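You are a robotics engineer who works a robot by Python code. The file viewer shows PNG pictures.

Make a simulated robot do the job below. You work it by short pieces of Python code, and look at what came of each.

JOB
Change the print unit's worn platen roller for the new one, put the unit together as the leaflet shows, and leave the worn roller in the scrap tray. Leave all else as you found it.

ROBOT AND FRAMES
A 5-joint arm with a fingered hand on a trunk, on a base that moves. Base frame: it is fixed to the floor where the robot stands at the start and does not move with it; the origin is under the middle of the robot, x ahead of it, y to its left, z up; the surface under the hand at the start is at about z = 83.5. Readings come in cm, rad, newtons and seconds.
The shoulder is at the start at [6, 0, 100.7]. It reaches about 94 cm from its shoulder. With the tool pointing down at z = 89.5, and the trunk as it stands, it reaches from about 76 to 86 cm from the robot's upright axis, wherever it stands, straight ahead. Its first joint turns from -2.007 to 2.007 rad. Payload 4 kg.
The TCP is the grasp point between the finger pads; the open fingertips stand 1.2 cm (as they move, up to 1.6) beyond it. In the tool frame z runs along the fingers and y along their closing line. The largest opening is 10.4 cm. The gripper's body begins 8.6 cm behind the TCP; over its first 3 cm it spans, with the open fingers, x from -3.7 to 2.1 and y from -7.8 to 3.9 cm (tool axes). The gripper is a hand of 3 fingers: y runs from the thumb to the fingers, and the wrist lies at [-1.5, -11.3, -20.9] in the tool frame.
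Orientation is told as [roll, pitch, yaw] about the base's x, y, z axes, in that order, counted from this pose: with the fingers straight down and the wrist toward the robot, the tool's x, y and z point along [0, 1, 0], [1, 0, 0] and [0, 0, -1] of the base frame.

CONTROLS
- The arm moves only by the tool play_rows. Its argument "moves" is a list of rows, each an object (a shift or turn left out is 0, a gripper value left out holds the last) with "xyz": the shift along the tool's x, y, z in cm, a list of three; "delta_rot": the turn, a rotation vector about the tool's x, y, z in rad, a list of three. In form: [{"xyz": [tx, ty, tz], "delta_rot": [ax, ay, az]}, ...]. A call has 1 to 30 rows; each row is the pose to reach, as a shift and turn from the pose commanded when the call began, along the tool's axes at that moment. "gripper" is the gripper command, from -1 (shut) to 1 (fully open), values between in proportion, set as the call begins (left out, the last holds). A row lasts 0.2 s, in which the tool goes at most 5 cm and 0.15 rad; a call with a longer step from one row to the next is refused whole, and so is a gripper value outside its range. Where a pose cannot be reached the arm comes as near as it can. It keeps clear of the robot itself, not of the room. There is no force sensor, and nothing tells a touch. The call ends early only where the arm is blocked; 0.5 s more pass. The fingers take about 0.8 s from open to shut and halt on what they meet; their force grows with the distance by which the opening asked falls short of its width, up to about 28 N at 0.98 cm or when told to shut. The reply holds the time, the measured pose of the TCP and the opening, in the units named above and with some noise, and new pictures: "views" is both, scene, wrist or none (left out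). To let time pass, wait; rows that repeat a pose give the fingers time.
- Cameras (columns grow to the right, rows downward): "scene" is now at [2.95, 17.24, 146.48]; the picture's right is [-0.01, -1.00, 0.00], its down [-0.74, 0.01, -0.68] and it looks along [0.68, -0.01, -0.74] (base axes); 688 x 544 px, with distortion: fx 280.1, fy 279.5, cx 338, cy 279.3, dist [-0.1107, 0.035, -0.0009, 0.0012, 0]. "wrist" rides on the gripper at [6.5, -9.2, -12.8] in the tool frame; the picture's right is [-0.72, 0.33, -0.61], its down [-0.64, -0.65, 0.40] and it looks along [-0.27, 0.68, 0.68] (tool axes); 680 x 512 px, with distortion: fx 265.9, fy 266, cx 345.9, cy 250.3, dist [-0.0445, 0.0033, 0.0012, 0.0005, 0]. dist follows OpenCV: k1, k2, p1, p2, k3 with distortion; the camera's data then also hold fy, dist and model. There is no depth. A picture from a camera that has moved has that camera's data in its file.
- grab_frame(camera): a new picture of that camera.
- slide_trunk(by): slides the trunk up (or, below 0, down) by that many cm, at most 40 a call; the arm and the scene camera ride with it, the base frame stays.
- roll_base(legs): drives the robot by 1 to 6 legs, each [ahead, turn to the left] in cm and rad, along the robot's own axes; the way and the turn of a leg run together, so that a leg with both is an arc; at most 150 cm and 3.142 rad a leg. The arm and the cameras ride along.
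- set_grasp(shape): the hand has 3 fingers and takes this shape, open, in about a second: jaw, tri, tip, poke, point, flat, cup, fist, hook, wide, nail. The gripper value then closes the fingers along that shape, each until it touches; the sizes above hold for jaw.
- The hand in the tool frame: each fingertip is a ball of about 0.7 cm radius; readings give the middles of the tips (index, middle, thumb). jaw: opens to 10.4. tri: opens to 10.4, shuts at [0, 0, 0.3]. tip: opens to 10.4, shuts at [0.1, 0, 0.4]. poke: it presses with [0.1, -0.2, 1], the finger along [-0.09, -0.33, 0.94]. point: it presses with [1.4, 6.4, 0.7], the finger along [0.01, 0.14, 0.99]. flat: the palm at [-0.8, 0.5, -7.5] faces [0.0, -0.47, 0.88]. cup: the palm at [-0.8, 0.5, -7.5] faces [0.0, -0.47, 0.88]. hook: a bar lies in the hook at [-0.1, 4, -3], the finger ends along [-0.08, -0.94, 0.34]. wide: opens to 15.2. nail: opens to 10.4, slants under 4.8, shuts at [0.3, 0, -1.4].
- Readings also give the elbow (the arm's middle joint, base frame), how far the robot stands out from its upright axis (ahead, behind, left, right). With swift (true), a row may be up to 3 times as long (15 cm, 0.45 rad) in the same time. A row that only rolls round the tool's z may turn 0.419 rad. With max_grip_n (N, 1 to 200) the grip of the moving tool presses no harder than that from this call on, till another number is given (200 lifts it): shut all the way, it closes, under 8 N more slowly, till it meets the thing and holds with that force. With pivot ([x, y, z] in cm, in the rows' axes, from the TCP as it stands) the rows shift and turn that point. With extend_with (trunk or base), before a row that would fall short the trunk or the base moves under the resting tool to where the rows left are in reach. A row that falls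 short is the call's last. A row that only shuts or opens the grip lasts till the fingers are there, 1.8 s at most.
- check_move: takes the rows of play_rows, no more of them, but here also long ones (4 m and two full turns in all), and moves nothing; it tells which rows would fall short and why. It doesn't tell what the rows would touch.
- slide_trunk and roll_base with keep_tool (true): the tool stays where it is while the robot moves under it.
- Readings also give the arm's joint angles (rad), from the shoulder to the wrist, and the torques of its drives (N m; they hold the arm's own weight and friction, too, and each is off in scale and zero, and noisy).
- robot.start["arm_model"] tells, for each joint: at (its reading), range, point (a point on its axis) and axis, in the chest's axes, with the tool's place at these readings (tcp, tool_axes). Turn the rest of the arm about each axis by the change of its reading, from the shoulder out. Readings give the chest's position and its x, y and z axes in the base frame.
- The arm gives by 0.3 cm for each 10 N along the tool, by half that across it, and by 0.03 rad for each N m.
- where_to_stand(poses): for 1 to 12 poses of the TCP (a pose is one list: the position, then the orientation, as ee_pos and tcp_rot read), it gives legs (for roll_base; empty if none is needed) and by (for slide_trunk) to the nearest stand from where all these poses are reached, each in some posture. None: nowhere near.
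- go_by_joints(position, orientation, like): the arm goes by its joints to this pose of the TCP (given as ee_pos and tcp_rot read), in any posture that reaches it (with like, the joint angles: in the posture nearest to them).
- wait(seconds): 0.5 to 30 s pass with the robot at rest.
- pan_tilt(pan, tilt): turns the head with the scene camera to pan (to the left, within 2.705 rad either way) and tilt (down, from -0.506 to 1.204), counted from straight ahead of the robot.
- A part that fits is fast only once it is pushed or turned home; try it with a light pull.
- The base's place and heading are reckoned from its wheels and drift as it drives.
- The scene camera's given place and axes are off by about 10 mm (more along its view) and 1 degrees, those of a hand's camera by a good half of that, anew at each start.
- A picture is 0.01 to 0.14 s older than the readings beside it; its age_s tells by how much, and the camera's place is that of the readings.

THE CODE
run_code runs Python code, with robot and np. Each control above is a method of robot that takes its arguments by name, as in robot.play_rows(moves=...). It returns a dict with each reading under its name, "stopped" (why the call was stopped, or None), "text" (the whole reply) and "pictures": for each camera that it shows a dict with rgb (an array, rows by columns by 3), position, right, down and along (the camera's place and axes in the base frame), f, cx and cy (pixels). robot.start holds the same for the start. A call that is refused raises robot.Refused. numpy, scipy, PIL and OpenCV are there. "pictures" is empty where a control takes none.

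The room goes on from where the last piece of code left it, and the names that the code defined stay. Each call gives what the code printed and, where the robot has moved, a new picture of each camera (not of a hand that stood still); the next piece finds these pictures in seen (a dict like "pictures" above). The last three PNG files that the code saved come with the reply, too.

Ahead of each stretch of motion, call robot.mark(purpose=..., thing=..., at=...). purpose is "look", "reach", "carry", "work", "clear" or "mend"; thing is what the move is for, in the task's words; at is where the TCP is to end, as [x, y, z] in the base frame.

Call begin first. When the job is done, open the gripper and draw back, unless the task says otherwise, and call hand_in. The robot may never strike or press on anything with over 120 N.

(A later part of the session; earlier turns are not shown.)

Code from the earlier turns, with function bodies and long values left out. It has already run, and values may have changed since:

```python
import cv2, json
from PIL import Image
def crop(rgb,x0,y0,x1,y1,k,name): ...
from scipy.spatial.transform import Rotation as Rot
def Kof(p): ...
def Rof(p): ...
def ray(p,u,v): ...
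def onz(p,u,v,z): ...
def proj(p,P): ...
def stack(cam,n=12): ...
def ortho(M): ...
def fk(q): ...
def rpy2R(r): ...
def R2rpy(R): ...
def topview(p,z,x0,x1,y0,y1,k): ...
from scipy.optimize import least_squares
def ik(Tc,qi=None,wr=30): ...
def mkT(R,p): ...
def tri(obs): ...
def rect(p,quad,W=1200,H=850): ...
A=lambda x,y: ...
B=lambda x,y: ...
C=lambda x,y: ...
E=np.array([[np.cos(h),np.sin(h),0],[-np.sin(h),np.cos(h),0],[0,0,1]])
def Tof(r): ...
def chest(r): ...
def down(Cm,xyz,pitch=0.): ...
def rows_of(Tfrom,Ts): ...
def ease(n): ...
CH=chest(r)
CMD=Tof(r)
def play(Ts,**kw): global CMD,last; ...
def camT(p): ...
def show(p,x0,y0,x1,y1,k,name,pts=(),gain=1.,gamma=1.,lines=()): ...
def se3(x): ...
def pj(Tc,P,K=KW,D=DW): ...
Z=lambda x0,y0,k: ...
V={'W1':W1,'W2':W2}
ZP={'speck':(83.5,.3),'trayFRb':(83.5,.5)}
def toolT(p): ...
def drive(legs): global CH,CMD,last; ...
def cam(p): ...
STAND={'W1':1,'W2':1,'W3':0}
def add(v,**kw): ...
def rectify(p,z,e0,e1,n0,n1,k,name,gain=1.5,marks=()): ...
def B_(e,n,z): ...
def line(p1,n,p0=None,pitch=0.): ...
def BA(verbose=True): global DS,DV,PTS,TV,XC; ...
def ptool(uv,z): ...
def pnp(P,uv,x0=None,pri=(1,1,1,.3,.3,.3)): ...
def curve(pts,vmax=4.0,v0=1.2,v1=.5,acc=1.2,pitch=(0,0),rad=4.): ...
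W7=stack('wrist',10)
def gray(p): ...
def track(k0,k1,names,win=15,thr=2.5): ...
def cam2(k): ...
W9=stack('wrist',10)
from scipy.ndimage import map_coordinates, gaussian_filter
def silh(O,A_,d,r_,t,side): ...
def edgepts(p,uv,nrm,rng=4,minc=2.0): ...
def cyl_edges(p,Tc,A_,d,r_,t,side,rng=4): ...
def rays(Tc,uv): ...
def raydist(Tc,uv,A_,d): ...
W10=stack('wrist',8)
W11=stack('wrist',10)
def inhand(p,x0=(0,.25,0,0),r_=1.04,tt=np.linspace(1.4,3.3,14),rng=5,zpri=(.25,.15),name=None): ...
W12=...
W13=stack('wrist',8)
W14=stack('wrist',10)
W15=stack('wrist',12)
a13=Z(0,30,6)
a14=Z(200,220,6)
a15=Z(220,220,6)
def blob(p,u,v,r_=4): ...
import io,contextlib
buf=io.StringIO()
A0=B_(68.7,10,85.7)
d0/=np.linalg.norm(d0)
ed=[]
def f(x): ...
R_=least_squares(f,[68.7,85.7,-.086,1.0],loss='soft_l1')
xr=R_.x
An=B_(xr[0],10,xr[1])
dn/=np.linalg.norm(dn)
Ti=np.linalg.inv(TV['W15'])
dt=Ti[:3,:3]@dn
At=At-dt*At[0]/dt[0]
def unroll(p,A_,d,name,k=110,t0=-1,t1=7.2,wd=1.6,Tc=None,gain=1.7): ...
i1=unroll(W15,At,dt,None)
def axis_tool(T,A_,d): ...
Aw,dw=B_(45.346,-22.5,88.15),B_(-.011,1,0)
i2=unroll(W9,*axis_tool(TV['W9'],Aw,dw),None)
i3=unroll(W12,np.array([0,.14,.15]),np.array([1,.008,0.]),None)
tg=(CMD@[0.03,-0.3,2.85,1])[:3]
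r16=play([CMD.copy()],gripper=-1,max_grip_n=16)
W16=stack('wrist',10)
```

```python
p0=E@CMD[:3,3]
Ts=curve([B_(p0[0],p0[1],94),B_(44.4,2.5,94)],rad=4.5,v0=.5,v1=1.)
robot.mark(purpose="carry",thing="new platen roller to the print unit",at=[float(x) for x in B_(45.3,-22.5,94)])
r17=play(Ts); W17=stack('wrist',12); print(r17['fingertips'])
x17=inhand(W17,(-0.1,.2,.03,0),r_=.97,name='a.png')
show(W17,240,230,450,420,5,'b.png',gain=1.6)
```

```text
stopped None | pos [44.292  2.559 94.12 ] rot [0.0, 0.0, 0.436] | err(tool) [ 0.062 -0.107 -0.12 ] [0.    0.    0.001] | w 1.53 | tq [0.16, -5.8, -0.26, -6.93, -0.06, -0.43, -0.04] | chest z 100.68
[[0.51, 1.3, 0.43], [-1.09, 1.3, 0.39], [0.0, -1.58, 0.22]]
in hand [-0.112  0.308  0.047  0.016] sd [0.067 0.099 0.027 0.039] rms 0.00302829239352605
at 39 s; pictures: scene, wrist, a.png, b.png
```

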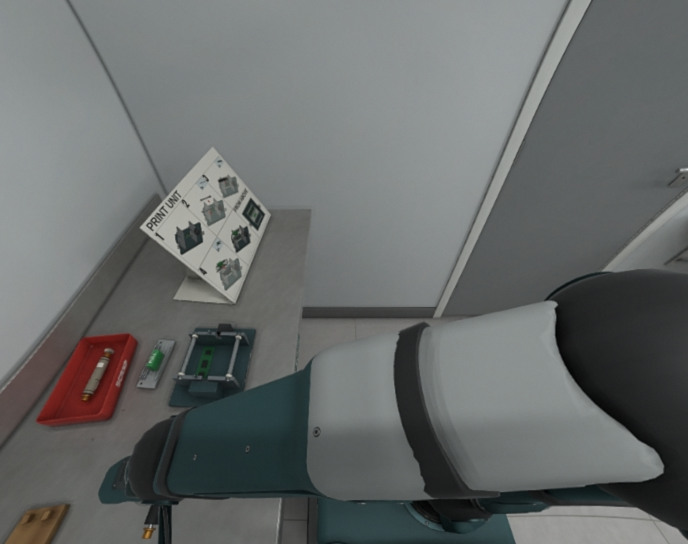

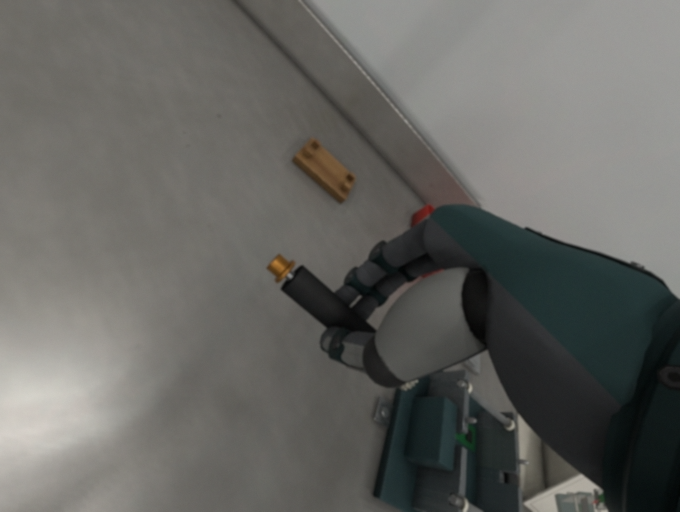

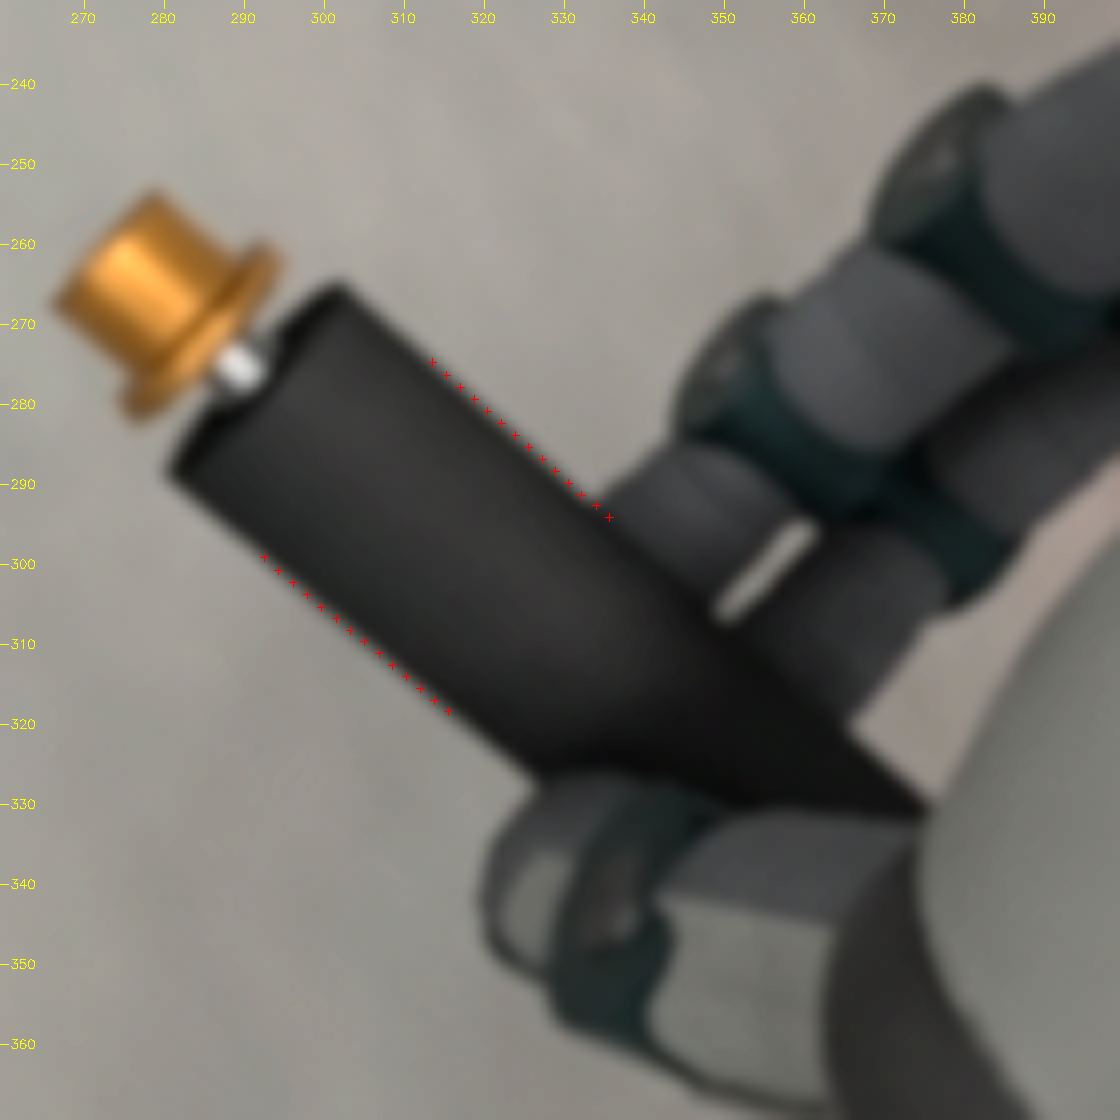

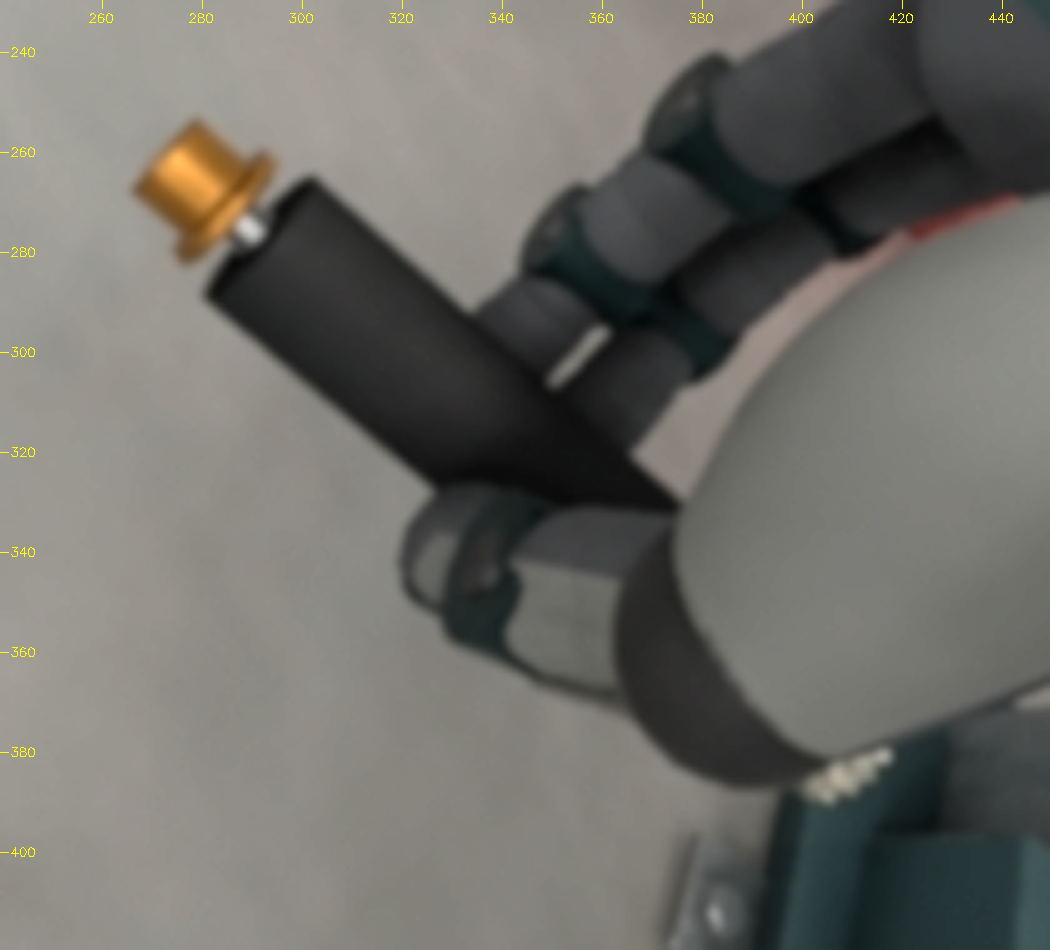

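```python
show(W17,430,395,550,512,9,'a.png',gain=2.0)
Cs=se3([*DS[1][:2],0,0,0,DS[1][2]]); print('shoulder in unit frame',E@(Cs@chest(r17)@[6,0,0,1])[:3])
robot.mark(purpose="carry",thing="new platen roller to the print unit",at=[float(x) for x in B_(45.3,-23.6,94)])
r18=drive([[26.4,0]]); W18=stack('wrist',12); print(r18['fingertips'])
x18=inhand(W18,(-0.1,.25,.04,0),r_=.97)
show(W18,200,210,450,460,4,'b.png',gain=1.6)
```

```text
shoulder in unit frame [ -0.016   0.305 100.68 ]
stopped None pos [ 45.294 -23.54   94.06 ] [0.001, 0.003, 0.434] base [8.71, -17.82, -1.117] shoulder [  0.896 -25.986 100.667] err [ 0.037 -0.069 -0.072] w 1.65
[[0.58, 1.23, 0.28], [-1.09, 1.3, 0.39], [0.09, -1.69, 0.08]]
in hand [-0.66  -0.562 -0.139 -0.323] sd [0.491 0.84  0.184 0.315] rms 0.034437194141627075
at 42 s; pictures: scene, wrist, a.png, b.png
```

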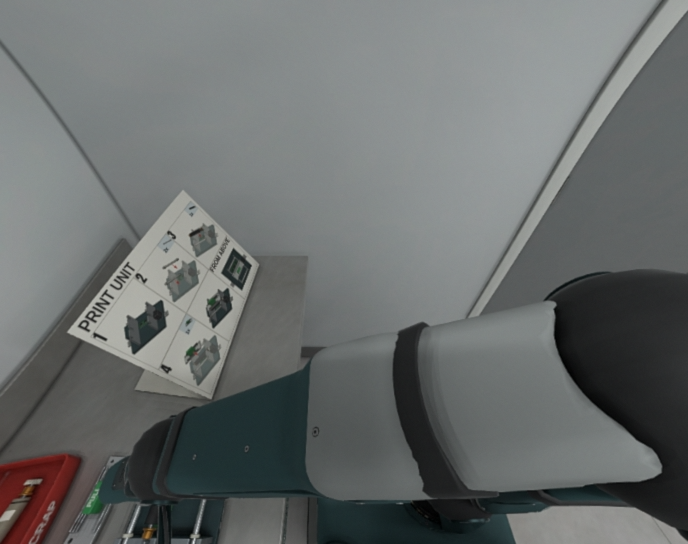

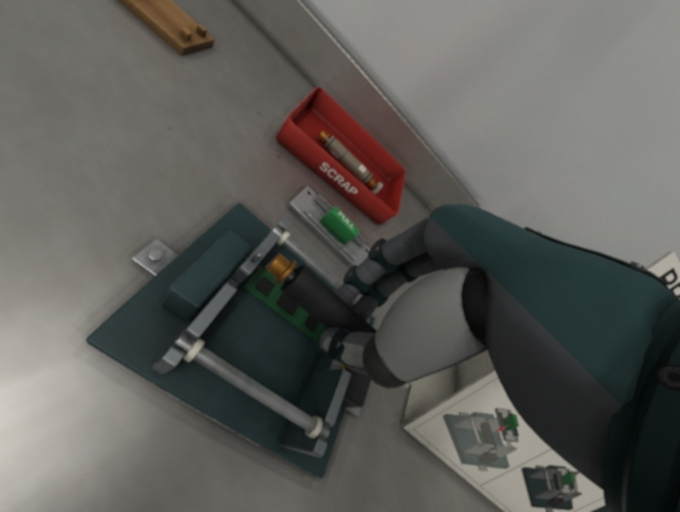

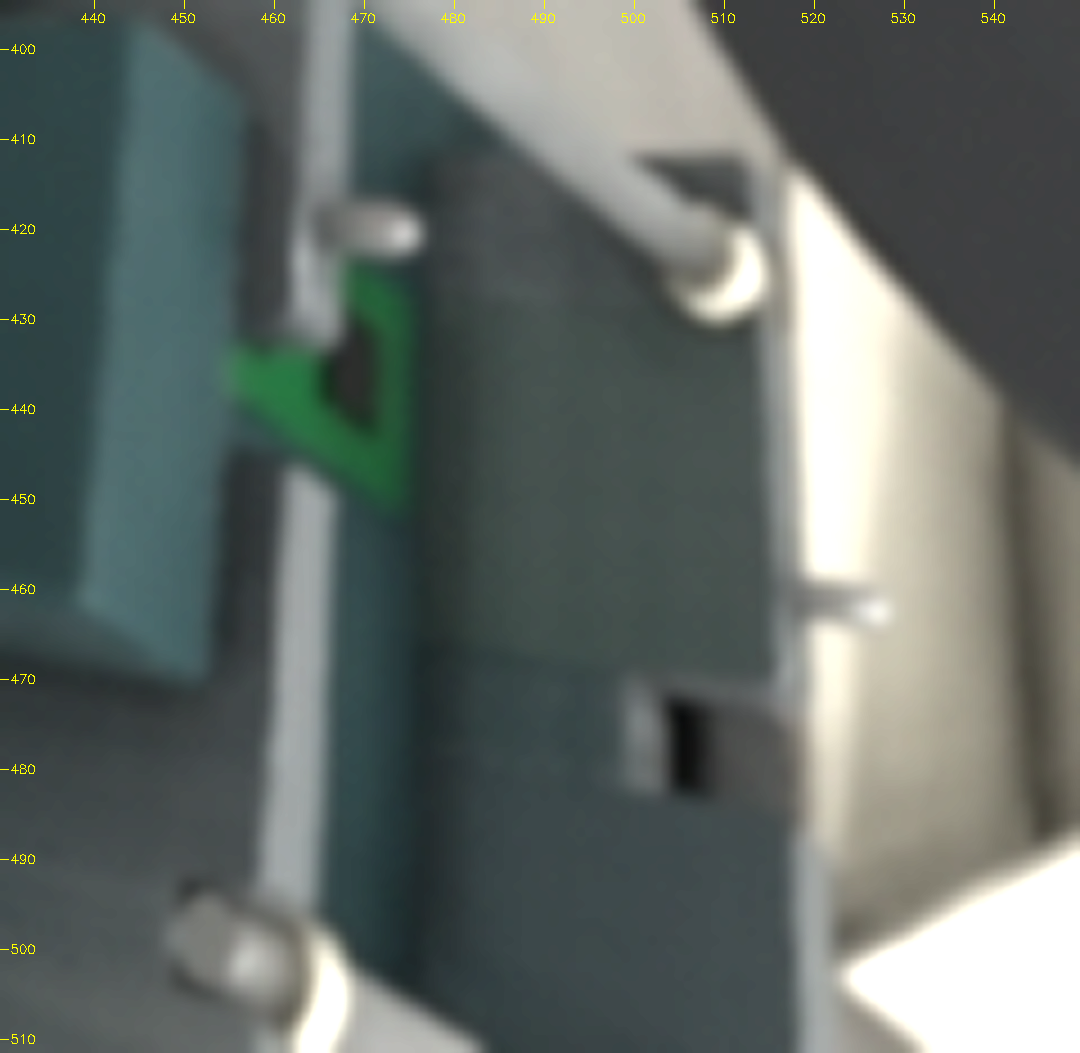

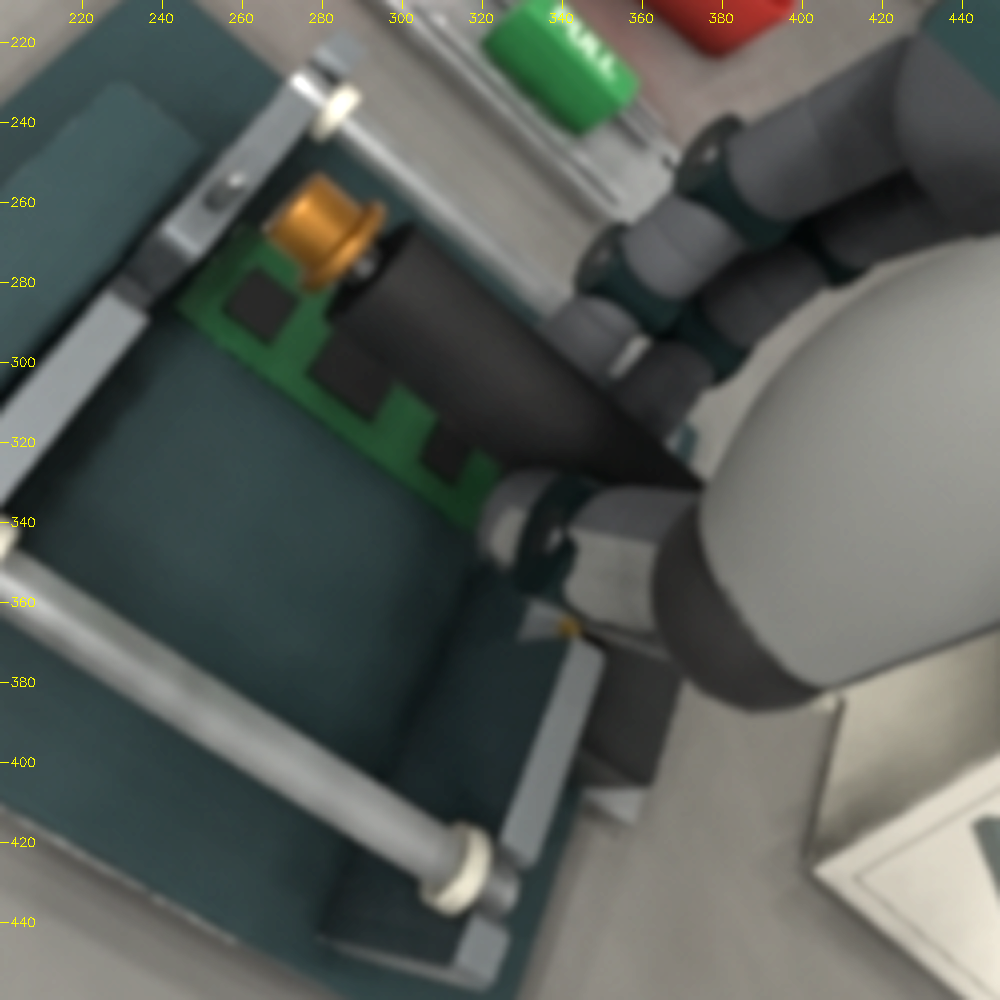

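```python
def patch(p,Tc,c,z,hw,k):
    g=(np.arange(int(2*hw*k)+1)/k-hw); X,Y=np.meshgrid(c[0]+g,c[1]+g,indexing='ij')
    uv=pj(Tc,np.stack([X.ravel(),Y.ravel(),np.full(X.size,z)],1)@E).reshape(X.shape+(2,)).astype(np.float32)
    return cv2.remap(p['rgb'].astype(np.float32),uv[...,0],uv[...,1],cv2.INTER_CUBIC).mean(2)
ZW=89.6
FEAT={'wFL':(39.3,-17.15,ZW,.65),'wsl':(40.85,-17.1,ZW,.55),'wFR':(39.4,-28.0,ZW,.7),'wsR':(40.9,-28.0,ZW,.6),'wBL':(51.6,-17.0,ZW,.7),
      'slF':(44.2,-17.1,ZW,.55),'slB':(46.25,-17.1,ZW,.5),'cov':(42.2,-14.6,89.4,.7),
      'bolt':(45.05,-11.25,84.15,1.3),'baseBL':(53.9,-12.6,84.5,.8),'baseFL':(38.3,-12.7,84.3,.8)}
def locate(p,T0_,ref='W8',use=None,srch=1.0,verbose=True):
    """tool pose in the unit frame, from patches of the fixed frame"""
    T=T0_.copy(); k=25
    for it in range(3):
        P=[];UV=[];nm=[]
        for n,(e_,n_,z,hw) in FEAT.items():
            if use and n not in use: continue
            a=patch(V[ref],TV[ref]@XC,(e_,n_),z,hw,k); s_=srch if it==0 else .32
            b=patch(p,T@XC,(e_,n_),z,hw+s_,k); m=cv2.matchTemplate(b,a,cv2.TM_CCOEFF_NORMED)
            i,j=np.unravel_index(m.argmax(),m.shape)
            if m.max()<.85 or i in(0,m.shape[0]-1) or j in(0,m.shape[1]-1): continue
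            sub=lambda a,b,c:.5*(a-c)/(a-2*b+c)
            di=(i+sub(m[i-1,j],m[i,j],m[i+1,j]))/k-s_; dj=(j+sub(m[i,j-1],m[i,j],m[i,j+1]))/k-s_
            P.append(B_(e_,n_,z)); UV.append(pj(T@XC,B_(e_+di,n_+dj,z))[0]); nm.append(n)
        P=np.array(P);UV=np.array(UV)
        def mk(x): return mkT(Rot.from_rotvec(x[3:]).as_matrix()@T0_[:3,:3],T0_[:3,3]+x[:3])
        f=lambda x:np.r_[((pj(mk(x)@XC,P)-UV)/.3).ravel(),x/[1,1,.08,.0015,.0015,.02]]
        R_=least_squares(f,np.zeros(6),loss='soft_l1'); T=mk(R_.x)
    if verbose: print('tool in unit frame',E@T[:3,3],R2rpy(T[:3,:3]),'corr',R_.x,'\n  res',dict(zip(nm,np.round(R_.fun[:-6].reshape(-1,2)*.3,1).tolist())))
    return T
T18=locate(W18,toolT(W18))
T11=locate(W11,toolT(W11)); T10=locate(W10,toolT(W10),ref='W9'); T9=locate(W9,toolT(W9)); print(E@TV['W9'][:3,3])
i1=unroll(W17,np.array([0,-.13,.25]),np.array([1,.036,0.]),None,k=75,t0=-8.5)
i2=unroll(W18,np.array([0,-.13,.25]),np.array([1,.036,0.]),None,k=75,t0=-8.5,gain=2.5)
i3=unroll(W10,*axis_tool(T10,Aw,dw),None,k=75,t0=-8.5)
i4=unroll(W12,np.array([0,.14,.15]),np.array([1,.008,0.]),None,k=75,t0=-8.5)
Image.fromarray(np.vstack([i1,i2,i3,i4])).save('a.png')
```

```text
tool in unit frame [ 45.357 -23.525  94.084] [0.002 0.002 0.438] corr [-0.025  0.197  0.106  0.    -0.     0.003] 
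  res {'wFL': [-0.1, 0.1], 'wsl': [-0.0, 0.1], 'wFR': [-0.0, -0.1], 'wsR': [-0.1, 0.1], 'wBL': [0.1, -0.0], 'slF': [2.8, -3.1], 'slB': [0.1, 0.1], 'cov': [-0.8, -0.2], 'bolt': [-0.1, -0.0], 'baseBL': [0.1, -0.0], 'baseFL': [0.2, 0.2]}
tool in unit frame [ 45.281 -22.413  93.068] [-0.001  0.001  0.422] corr [-0.111 -0.009  0.089 -0.    -0.    -0.001] 
  res {'wFL': [-0.1, 0.1], 'wsl': [0.1, -0.1], 'wFR': [0.0, 0.1], 'wsR': [-0.1, 0.1], 'wBL': [-0.2, 0.0], 'slF': [2.4, -3.3], 'slB': [-0.0, -0.1], 'cov': [-0.2, 0.0], 'bolt': [0.0, 0.0], 'baseBL': [-0.1, -0.0], 'baseFL': [0.3, 0.1]}
tool in unit frame [ 45.25  -22.352  88.269] [-0.001  0.001  0.422] corr [-0.019  0.009 -0.16   0.001 -0.    -0.001] 
  res {'wFL': [0.0, -0.1], 'wsl': [0.0, -0.1], 'wFR': [-0.0, -0.1], 'wsR': [0.0, 0.0], 'wBL': [0.2, -0.0], 'slF': [-0.9, 0.9], 'slB': [-0.1, 0.0], 'cov': [0.3, 0.2], 'bolt': [0.0, -0.1], 'baseBL': [0.0, -0.2], 'baseFL': [-0.1, -0.1]}
tool in unit frame [ 45.319 -22.457  88.417] [-0.001 -0.     0.424] corr [ 0.002  0.014  0.136 -0.001 -0.     0.004] 
  res {'wFL': [-0.3, 0.3], 'wsl': [-0.4, 0.2], 'slF': [1.5, -2.2], 'slB': [0.0, -0.2], 'cov': [0.1, -0.7], 'bolt': [0.0, -0.0], 'baseBL': [-0.1, 0.4], 'baseFL': [0.5, 0.2]}
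[ 45.315 -22.45   88.32 ]
at 42 s; pictures: a.png
```

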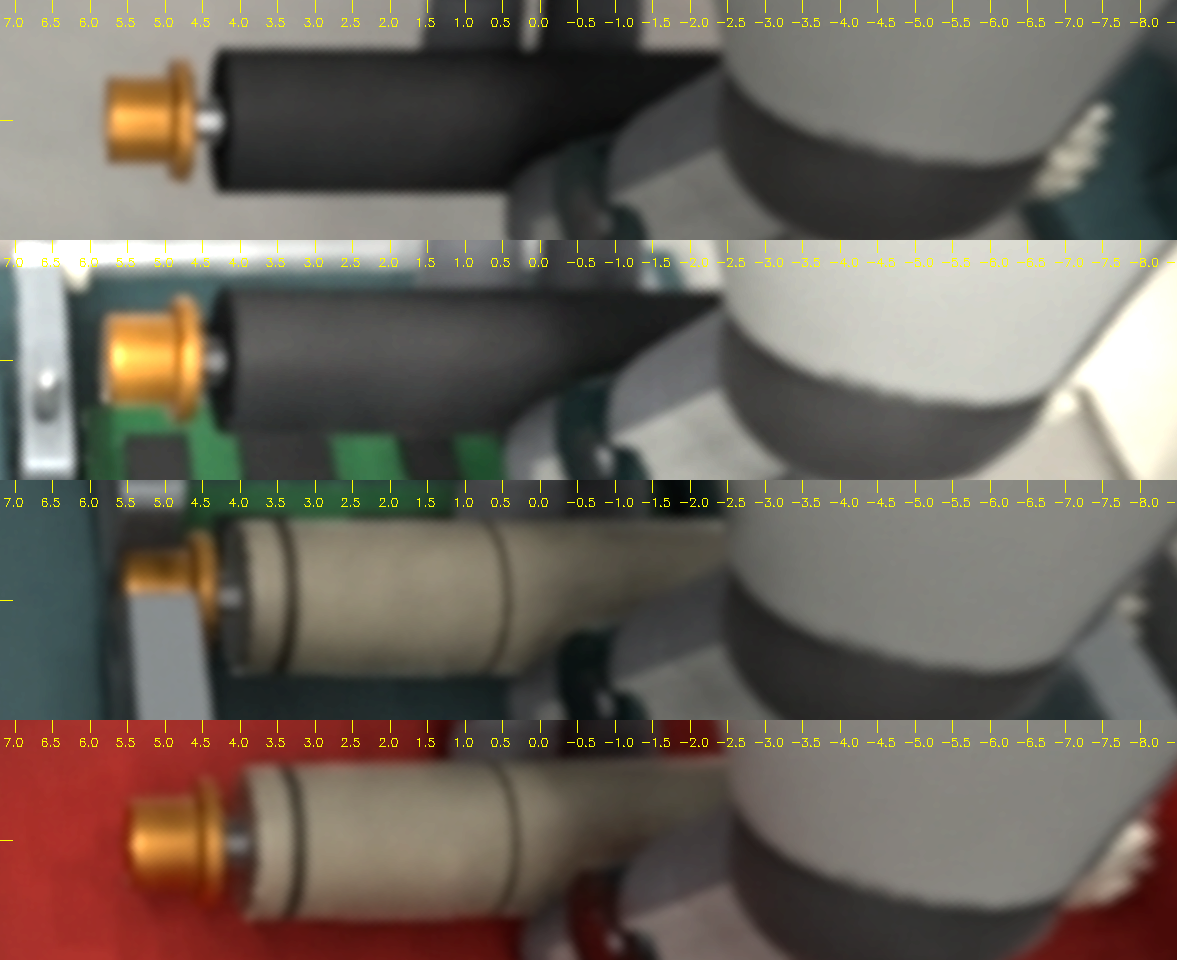

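```python
FEAT.pop('slF')
T17=Cs@toolT(W17); Tc=T17@XC
def side(p,Tc,n_,e0,e1,z0,z1,k,name,gain=2.2):
    es=e1-(np.arange(int((e1-e0)*k))+.5)/k; zs=z1-(np.arange(int((z1-z0)*k))+.5)/k
    Zz,X=np.meshgrid(zs,es,indexing='ij'); P=np.stack([X.ravel(),np.full(X.size,n_),Zz.ravel()],1)@E
    uv=pj(Tc,P).reshape(X.shape+(2,)).astype(np.float32)
    im=np.ascontiguousarray(np.clip(cv2.remap(p['rgb'],uv[...,0],uv[...,1],cv2.INTER_CUBIC)*gain,0,255).astype(np.uint8))
    for e_ in np.arange(np.ceil(e0),e1):
        x=int((e1-e_)*k); cv2.line(im,(x,0),(x,10),(255,0,0),1); cv2.putText(im,f'{e_:.0f}',(x-8,24),0,.45,(255,0,0),1)
    for z in np.arange(np.ceil(z0),z1):
        y=int((z1-z)*k); cv2.line(im,(0,y),(10,y),(255,0,0),1); cv2.putText(im,f'{z:.0f}',(12,y+4),0,.45,(255,0,0),1)
    Image.fromarray(im).save(name)
side(W17,Tc,-27.55,42,53,83.5,92,100,'a.png')
side(W18,T18@XC,-27.55,38,48,83.5,92,100,'b.png')
rectify(dict(W18,position=(T18@XC)[:3,3],right=(T18@XC)[:3,0],down=(T18@XC)[:3,1],along=(T18@XC)[:3,2]),89.6,38,49,-30,-15,75,'c.png',gain=2.);
```

```text
at 42 s; pictures: a.png, b.png, c.png
```

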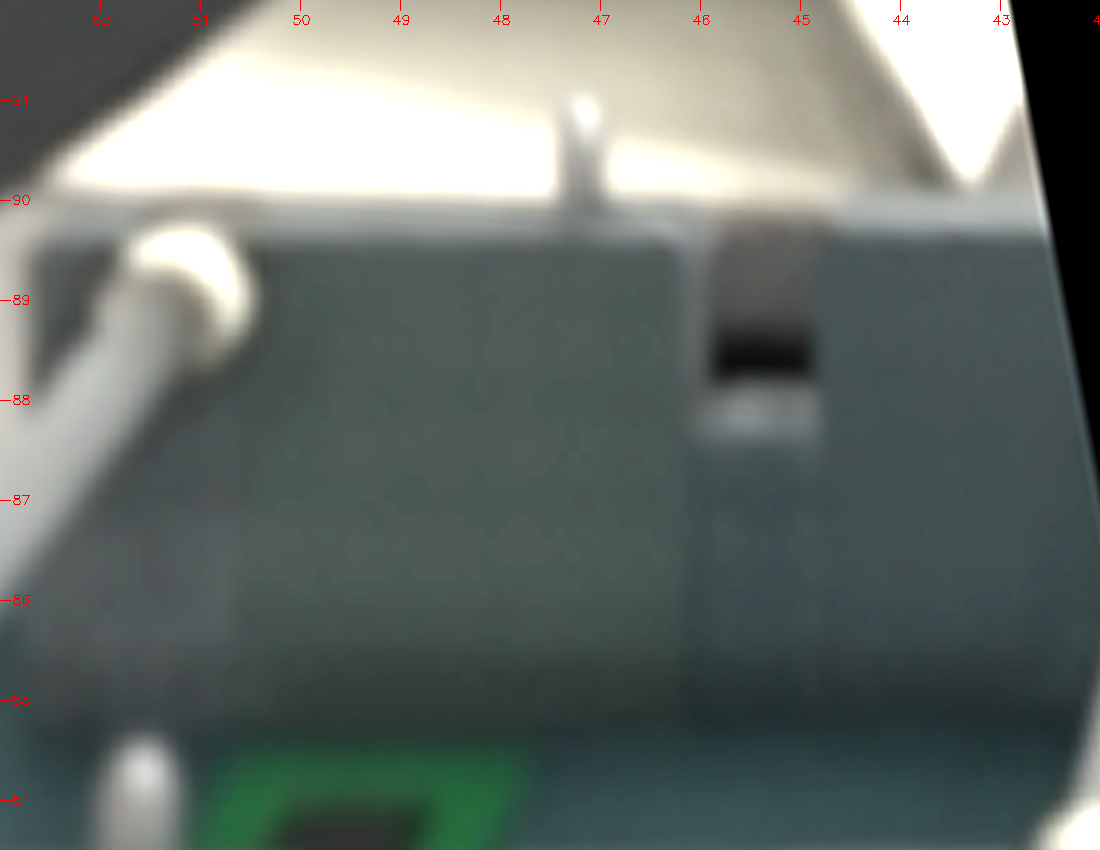

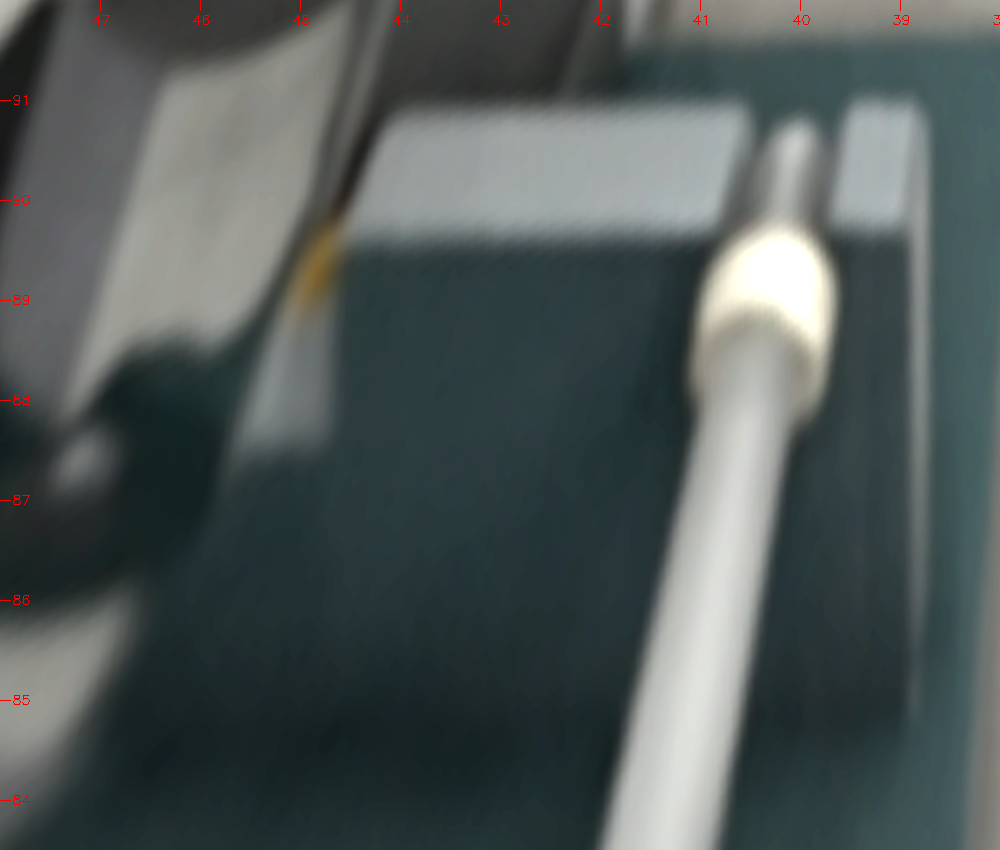

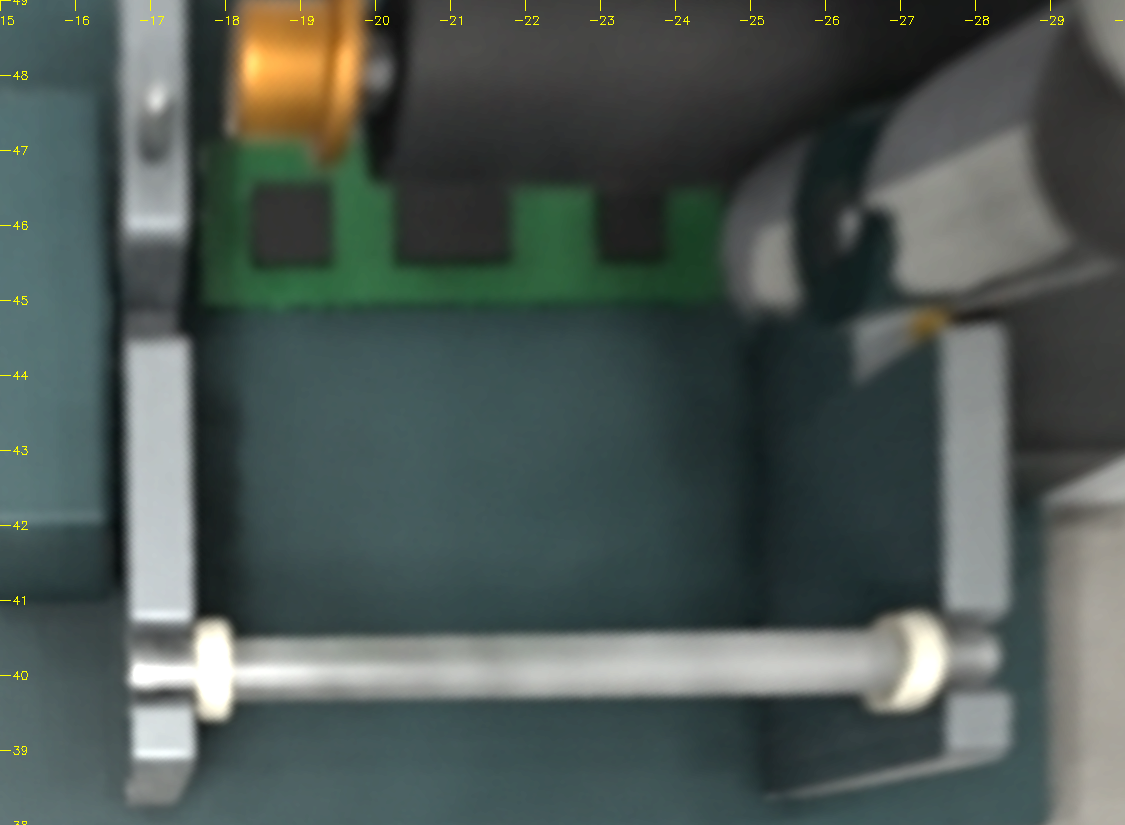

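```python
def tgt_unit(Tloc,e_,n_,z): return CMD[:3,3]+(B_(e_,n_,z)-Tloc[:3,3])
tg=tgt_unit(T18,45.45,-22.47,90.85)
robot.mark(purpose="carry",thing="new platen roller into its slots",at=[float(x) for x in tg-[0,0,2.5]])
Ts=curve([tg+[0,0,1.8],tg],vmax=1.5,v0=.8,v1=.5,rad=1.5)
r19=play(Ts); W19=stack('wrist',16); print(r19['fingertips'])
FEAT0=dict(FEAT)
T19=locate(W19,toolT(W19),use=['wFL','wsl','wFR','wsR','wBL','bolt','baseBL','baseFL'])
def withT(p,T):
    C_=T@XC; return dict(p,position=C_[:3,3],right=C_[:3,0],down=C_[:3,1],along=C_[:3,2])
show(W19,245,225,335,315,12,'a.png',gain=1.8)
i1=unroll(W17,np.array([0,-.13,.25]),np.array([1,.036,0.]),None,k=75,t0=-8.5)
i2=unroll(W19,np.array([0,-.13,.25]),np.array([1,.036,0.]),None,k=75,t0=-8.5,gain=1.7)
Image.fromarray(np.vstack([i1,i2])).save('b.png')
Ar=(T19@[0,-.13,.25,1])[:3]; dr=T19[:3,:3]@[1,.036,0]; print('axis',E@Ar,E@dr,'left end',E@(Ar+5.75*dr))
rectify(withT(W19,T19),Ar[2],41,49,-21,-14,130,'c.png',gain=1.8);
```

```text
stopped None | pos [ 45.422 -22.504  90.74 ] rot [0.0, 0.003, 0.456] | err(tool) [ 0.018 -0.033  0.014] [0.003 0.    0.003] | w 1.65 | tq [-0.18, -7.05, -0.48, -6.07, -0.02, -0.54, -0.01] | chest z 100.78
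[[0.58, 1.23, 0.28], [-1.09, 1.3, 0.39], [0.09, -1.69, 0.08]]
tool in unit frame [ 45.469 -22.399  90.812] [0.002 0.003 0.46 ] corr [ 0.005  0.029  0.008 -0.    -0.001  0.002] 
  res {'wFL': [-0.1, 0.1], 'wsl': [-0.1, -0.1], 'wBL': [0.3, -0.1], 'bolt': [-0.0, -0.1], 'baseBL': [-0.1, 0.0], 'baseFL': [0.3, 0.1]}
axis [ 45.338 -22.404  90.562] [-0.009  1.001  0.002] left end [ 45.284 -16.65   90.575]
at 43 s; pictures: scene, wrist, a.png, b.png, c.png
```

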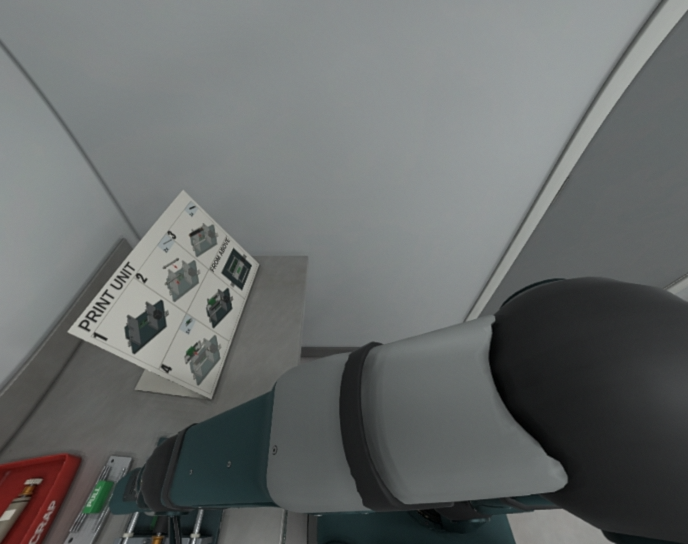

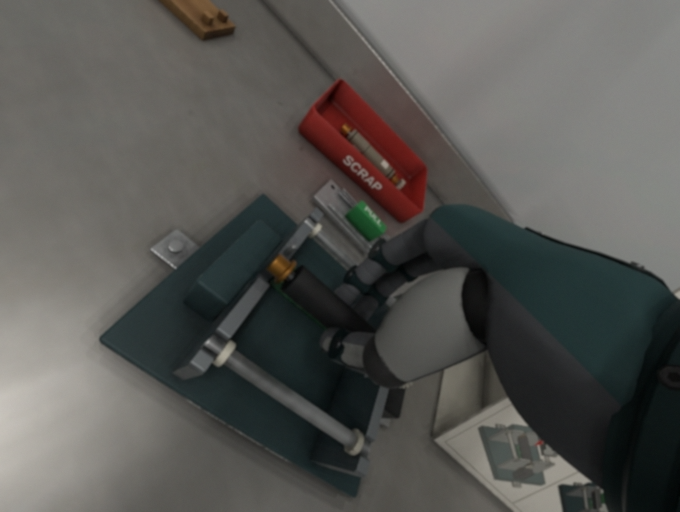

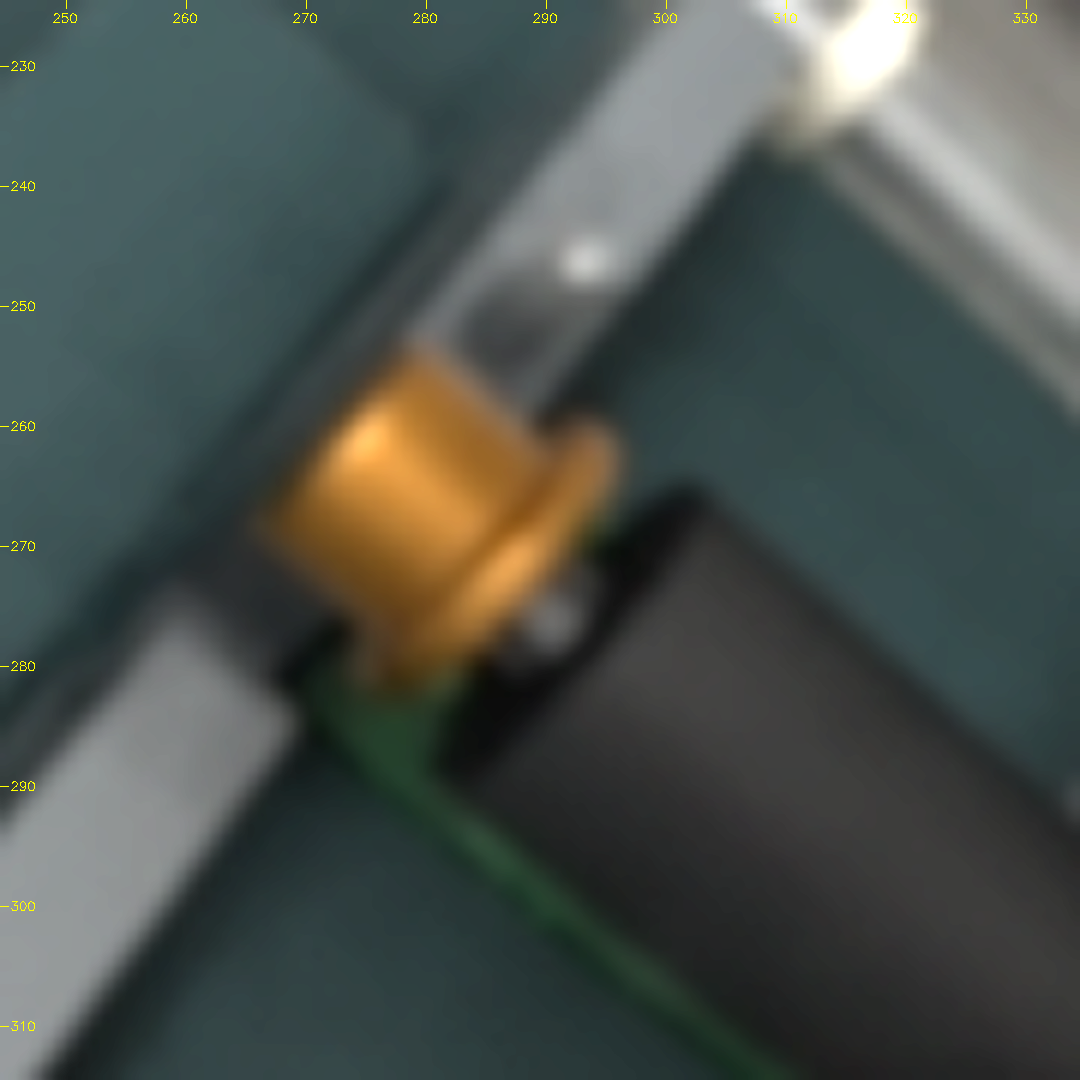

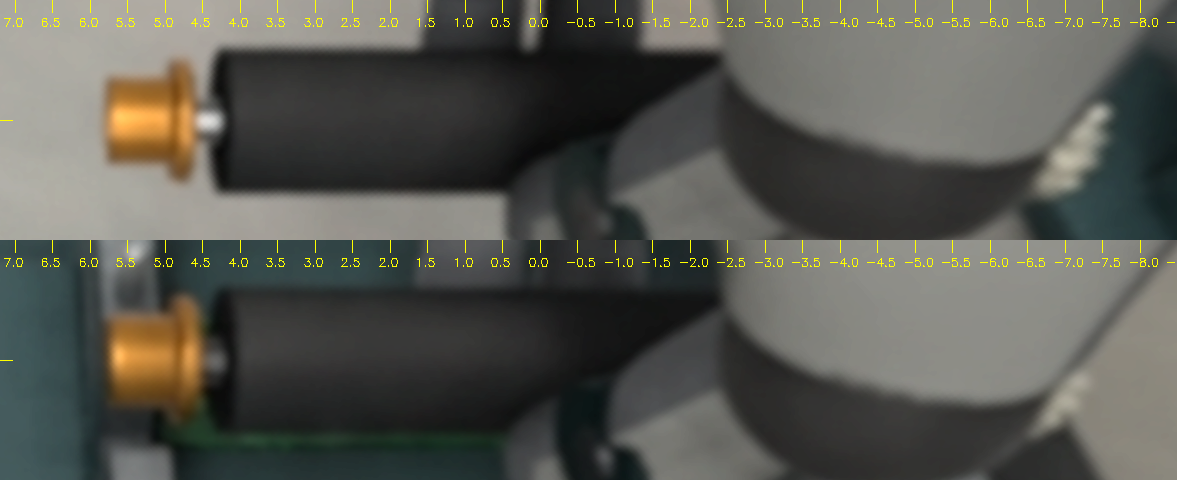

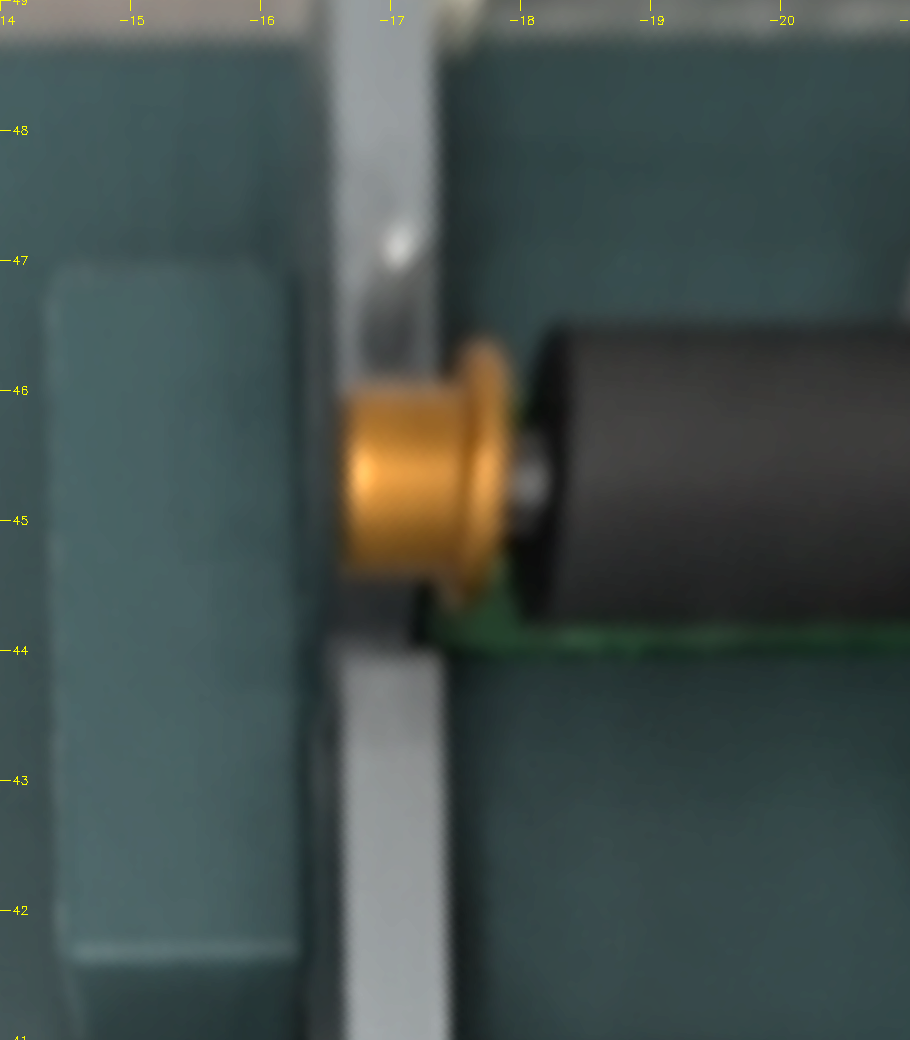

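```python
p0=CMD[:3,3]+B_(-.05,-.1,0)
robot.mark(purpose="work",thing="new platen roller: seat it in its slots",at=[float(x) for x in p0-[0,0,2.55]])
r20=play([down(CH,p0-[0,0,dz]) for dz in (.05,.25,.5,.8,1.15,1.5,1.85,2.15,2.4,2.55)]); W20=stack('wrist',16); print(r20['fingertips'])
T20=locate(W20,toolT(W20),ref='W9')
show(W20,245,225,335,315,12,'a.png',gain=1.8)
i1=unroll(W19,np.array([0,-.13,.25]),np.array([1,.036,0.]),None,k=75,t0=-8.5)
i2=unroll(W20,*axis_tool(T20,Aw,dw),None,k=75,t0=-8.5,gain=2)
i3=unroll(W9,*axis_tool(TV['W9'],Aw,dw),None,k=75,t0=-8.5,gain=2)
Image.fromarray(np.vstack([i1,i2,i3])).save('b.png'); print(axis_tool(T20,Aw,dw))
```

```text
stopped None | pos [ 45.311 -22.608  88.45 ] rot [0.0, 0.0, 0.456] | err(tool) [ 0.017 -0.095 -0.246] [0.    0.    0.001] | w 1.65 | tq [0.71, -4.49, -0.18, -4.51, -0.05, -0.29, -0.08] | chest z 100.8
[[0.58, 1.23, 0.28], [-1.16, 1.18, 0.27], [0.09, -1.69, 0.08]]
tool in unit frame [ 45.393 -22.525  88.555] [ 0.    -0.001  0.456] corr [-0.016  0.148 -0.154  0.001 -0.    -0.003] 
  res {'wFL': [0.1, -0.1], 'wsl': [0.1, 0.2], 'wFR': [-0.1, 0.1], 'wsR': [-0.0, -0.1], 'wBL': [-0.0, 0.2], 'slB': [-0.0, 0.0], 'cov': [-0.2, -0.1], 'bolt': [-0.1, -0.1], 'baseBL': [0.1, -0.2], 'baseFL': [0.0, -0.0]}
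(array([ 0.   , -0.047,  0.405]), array([1.   , 0.03 , 0.001]))
at 45 s; pictures: scene, wrist, a.png, b.png
```

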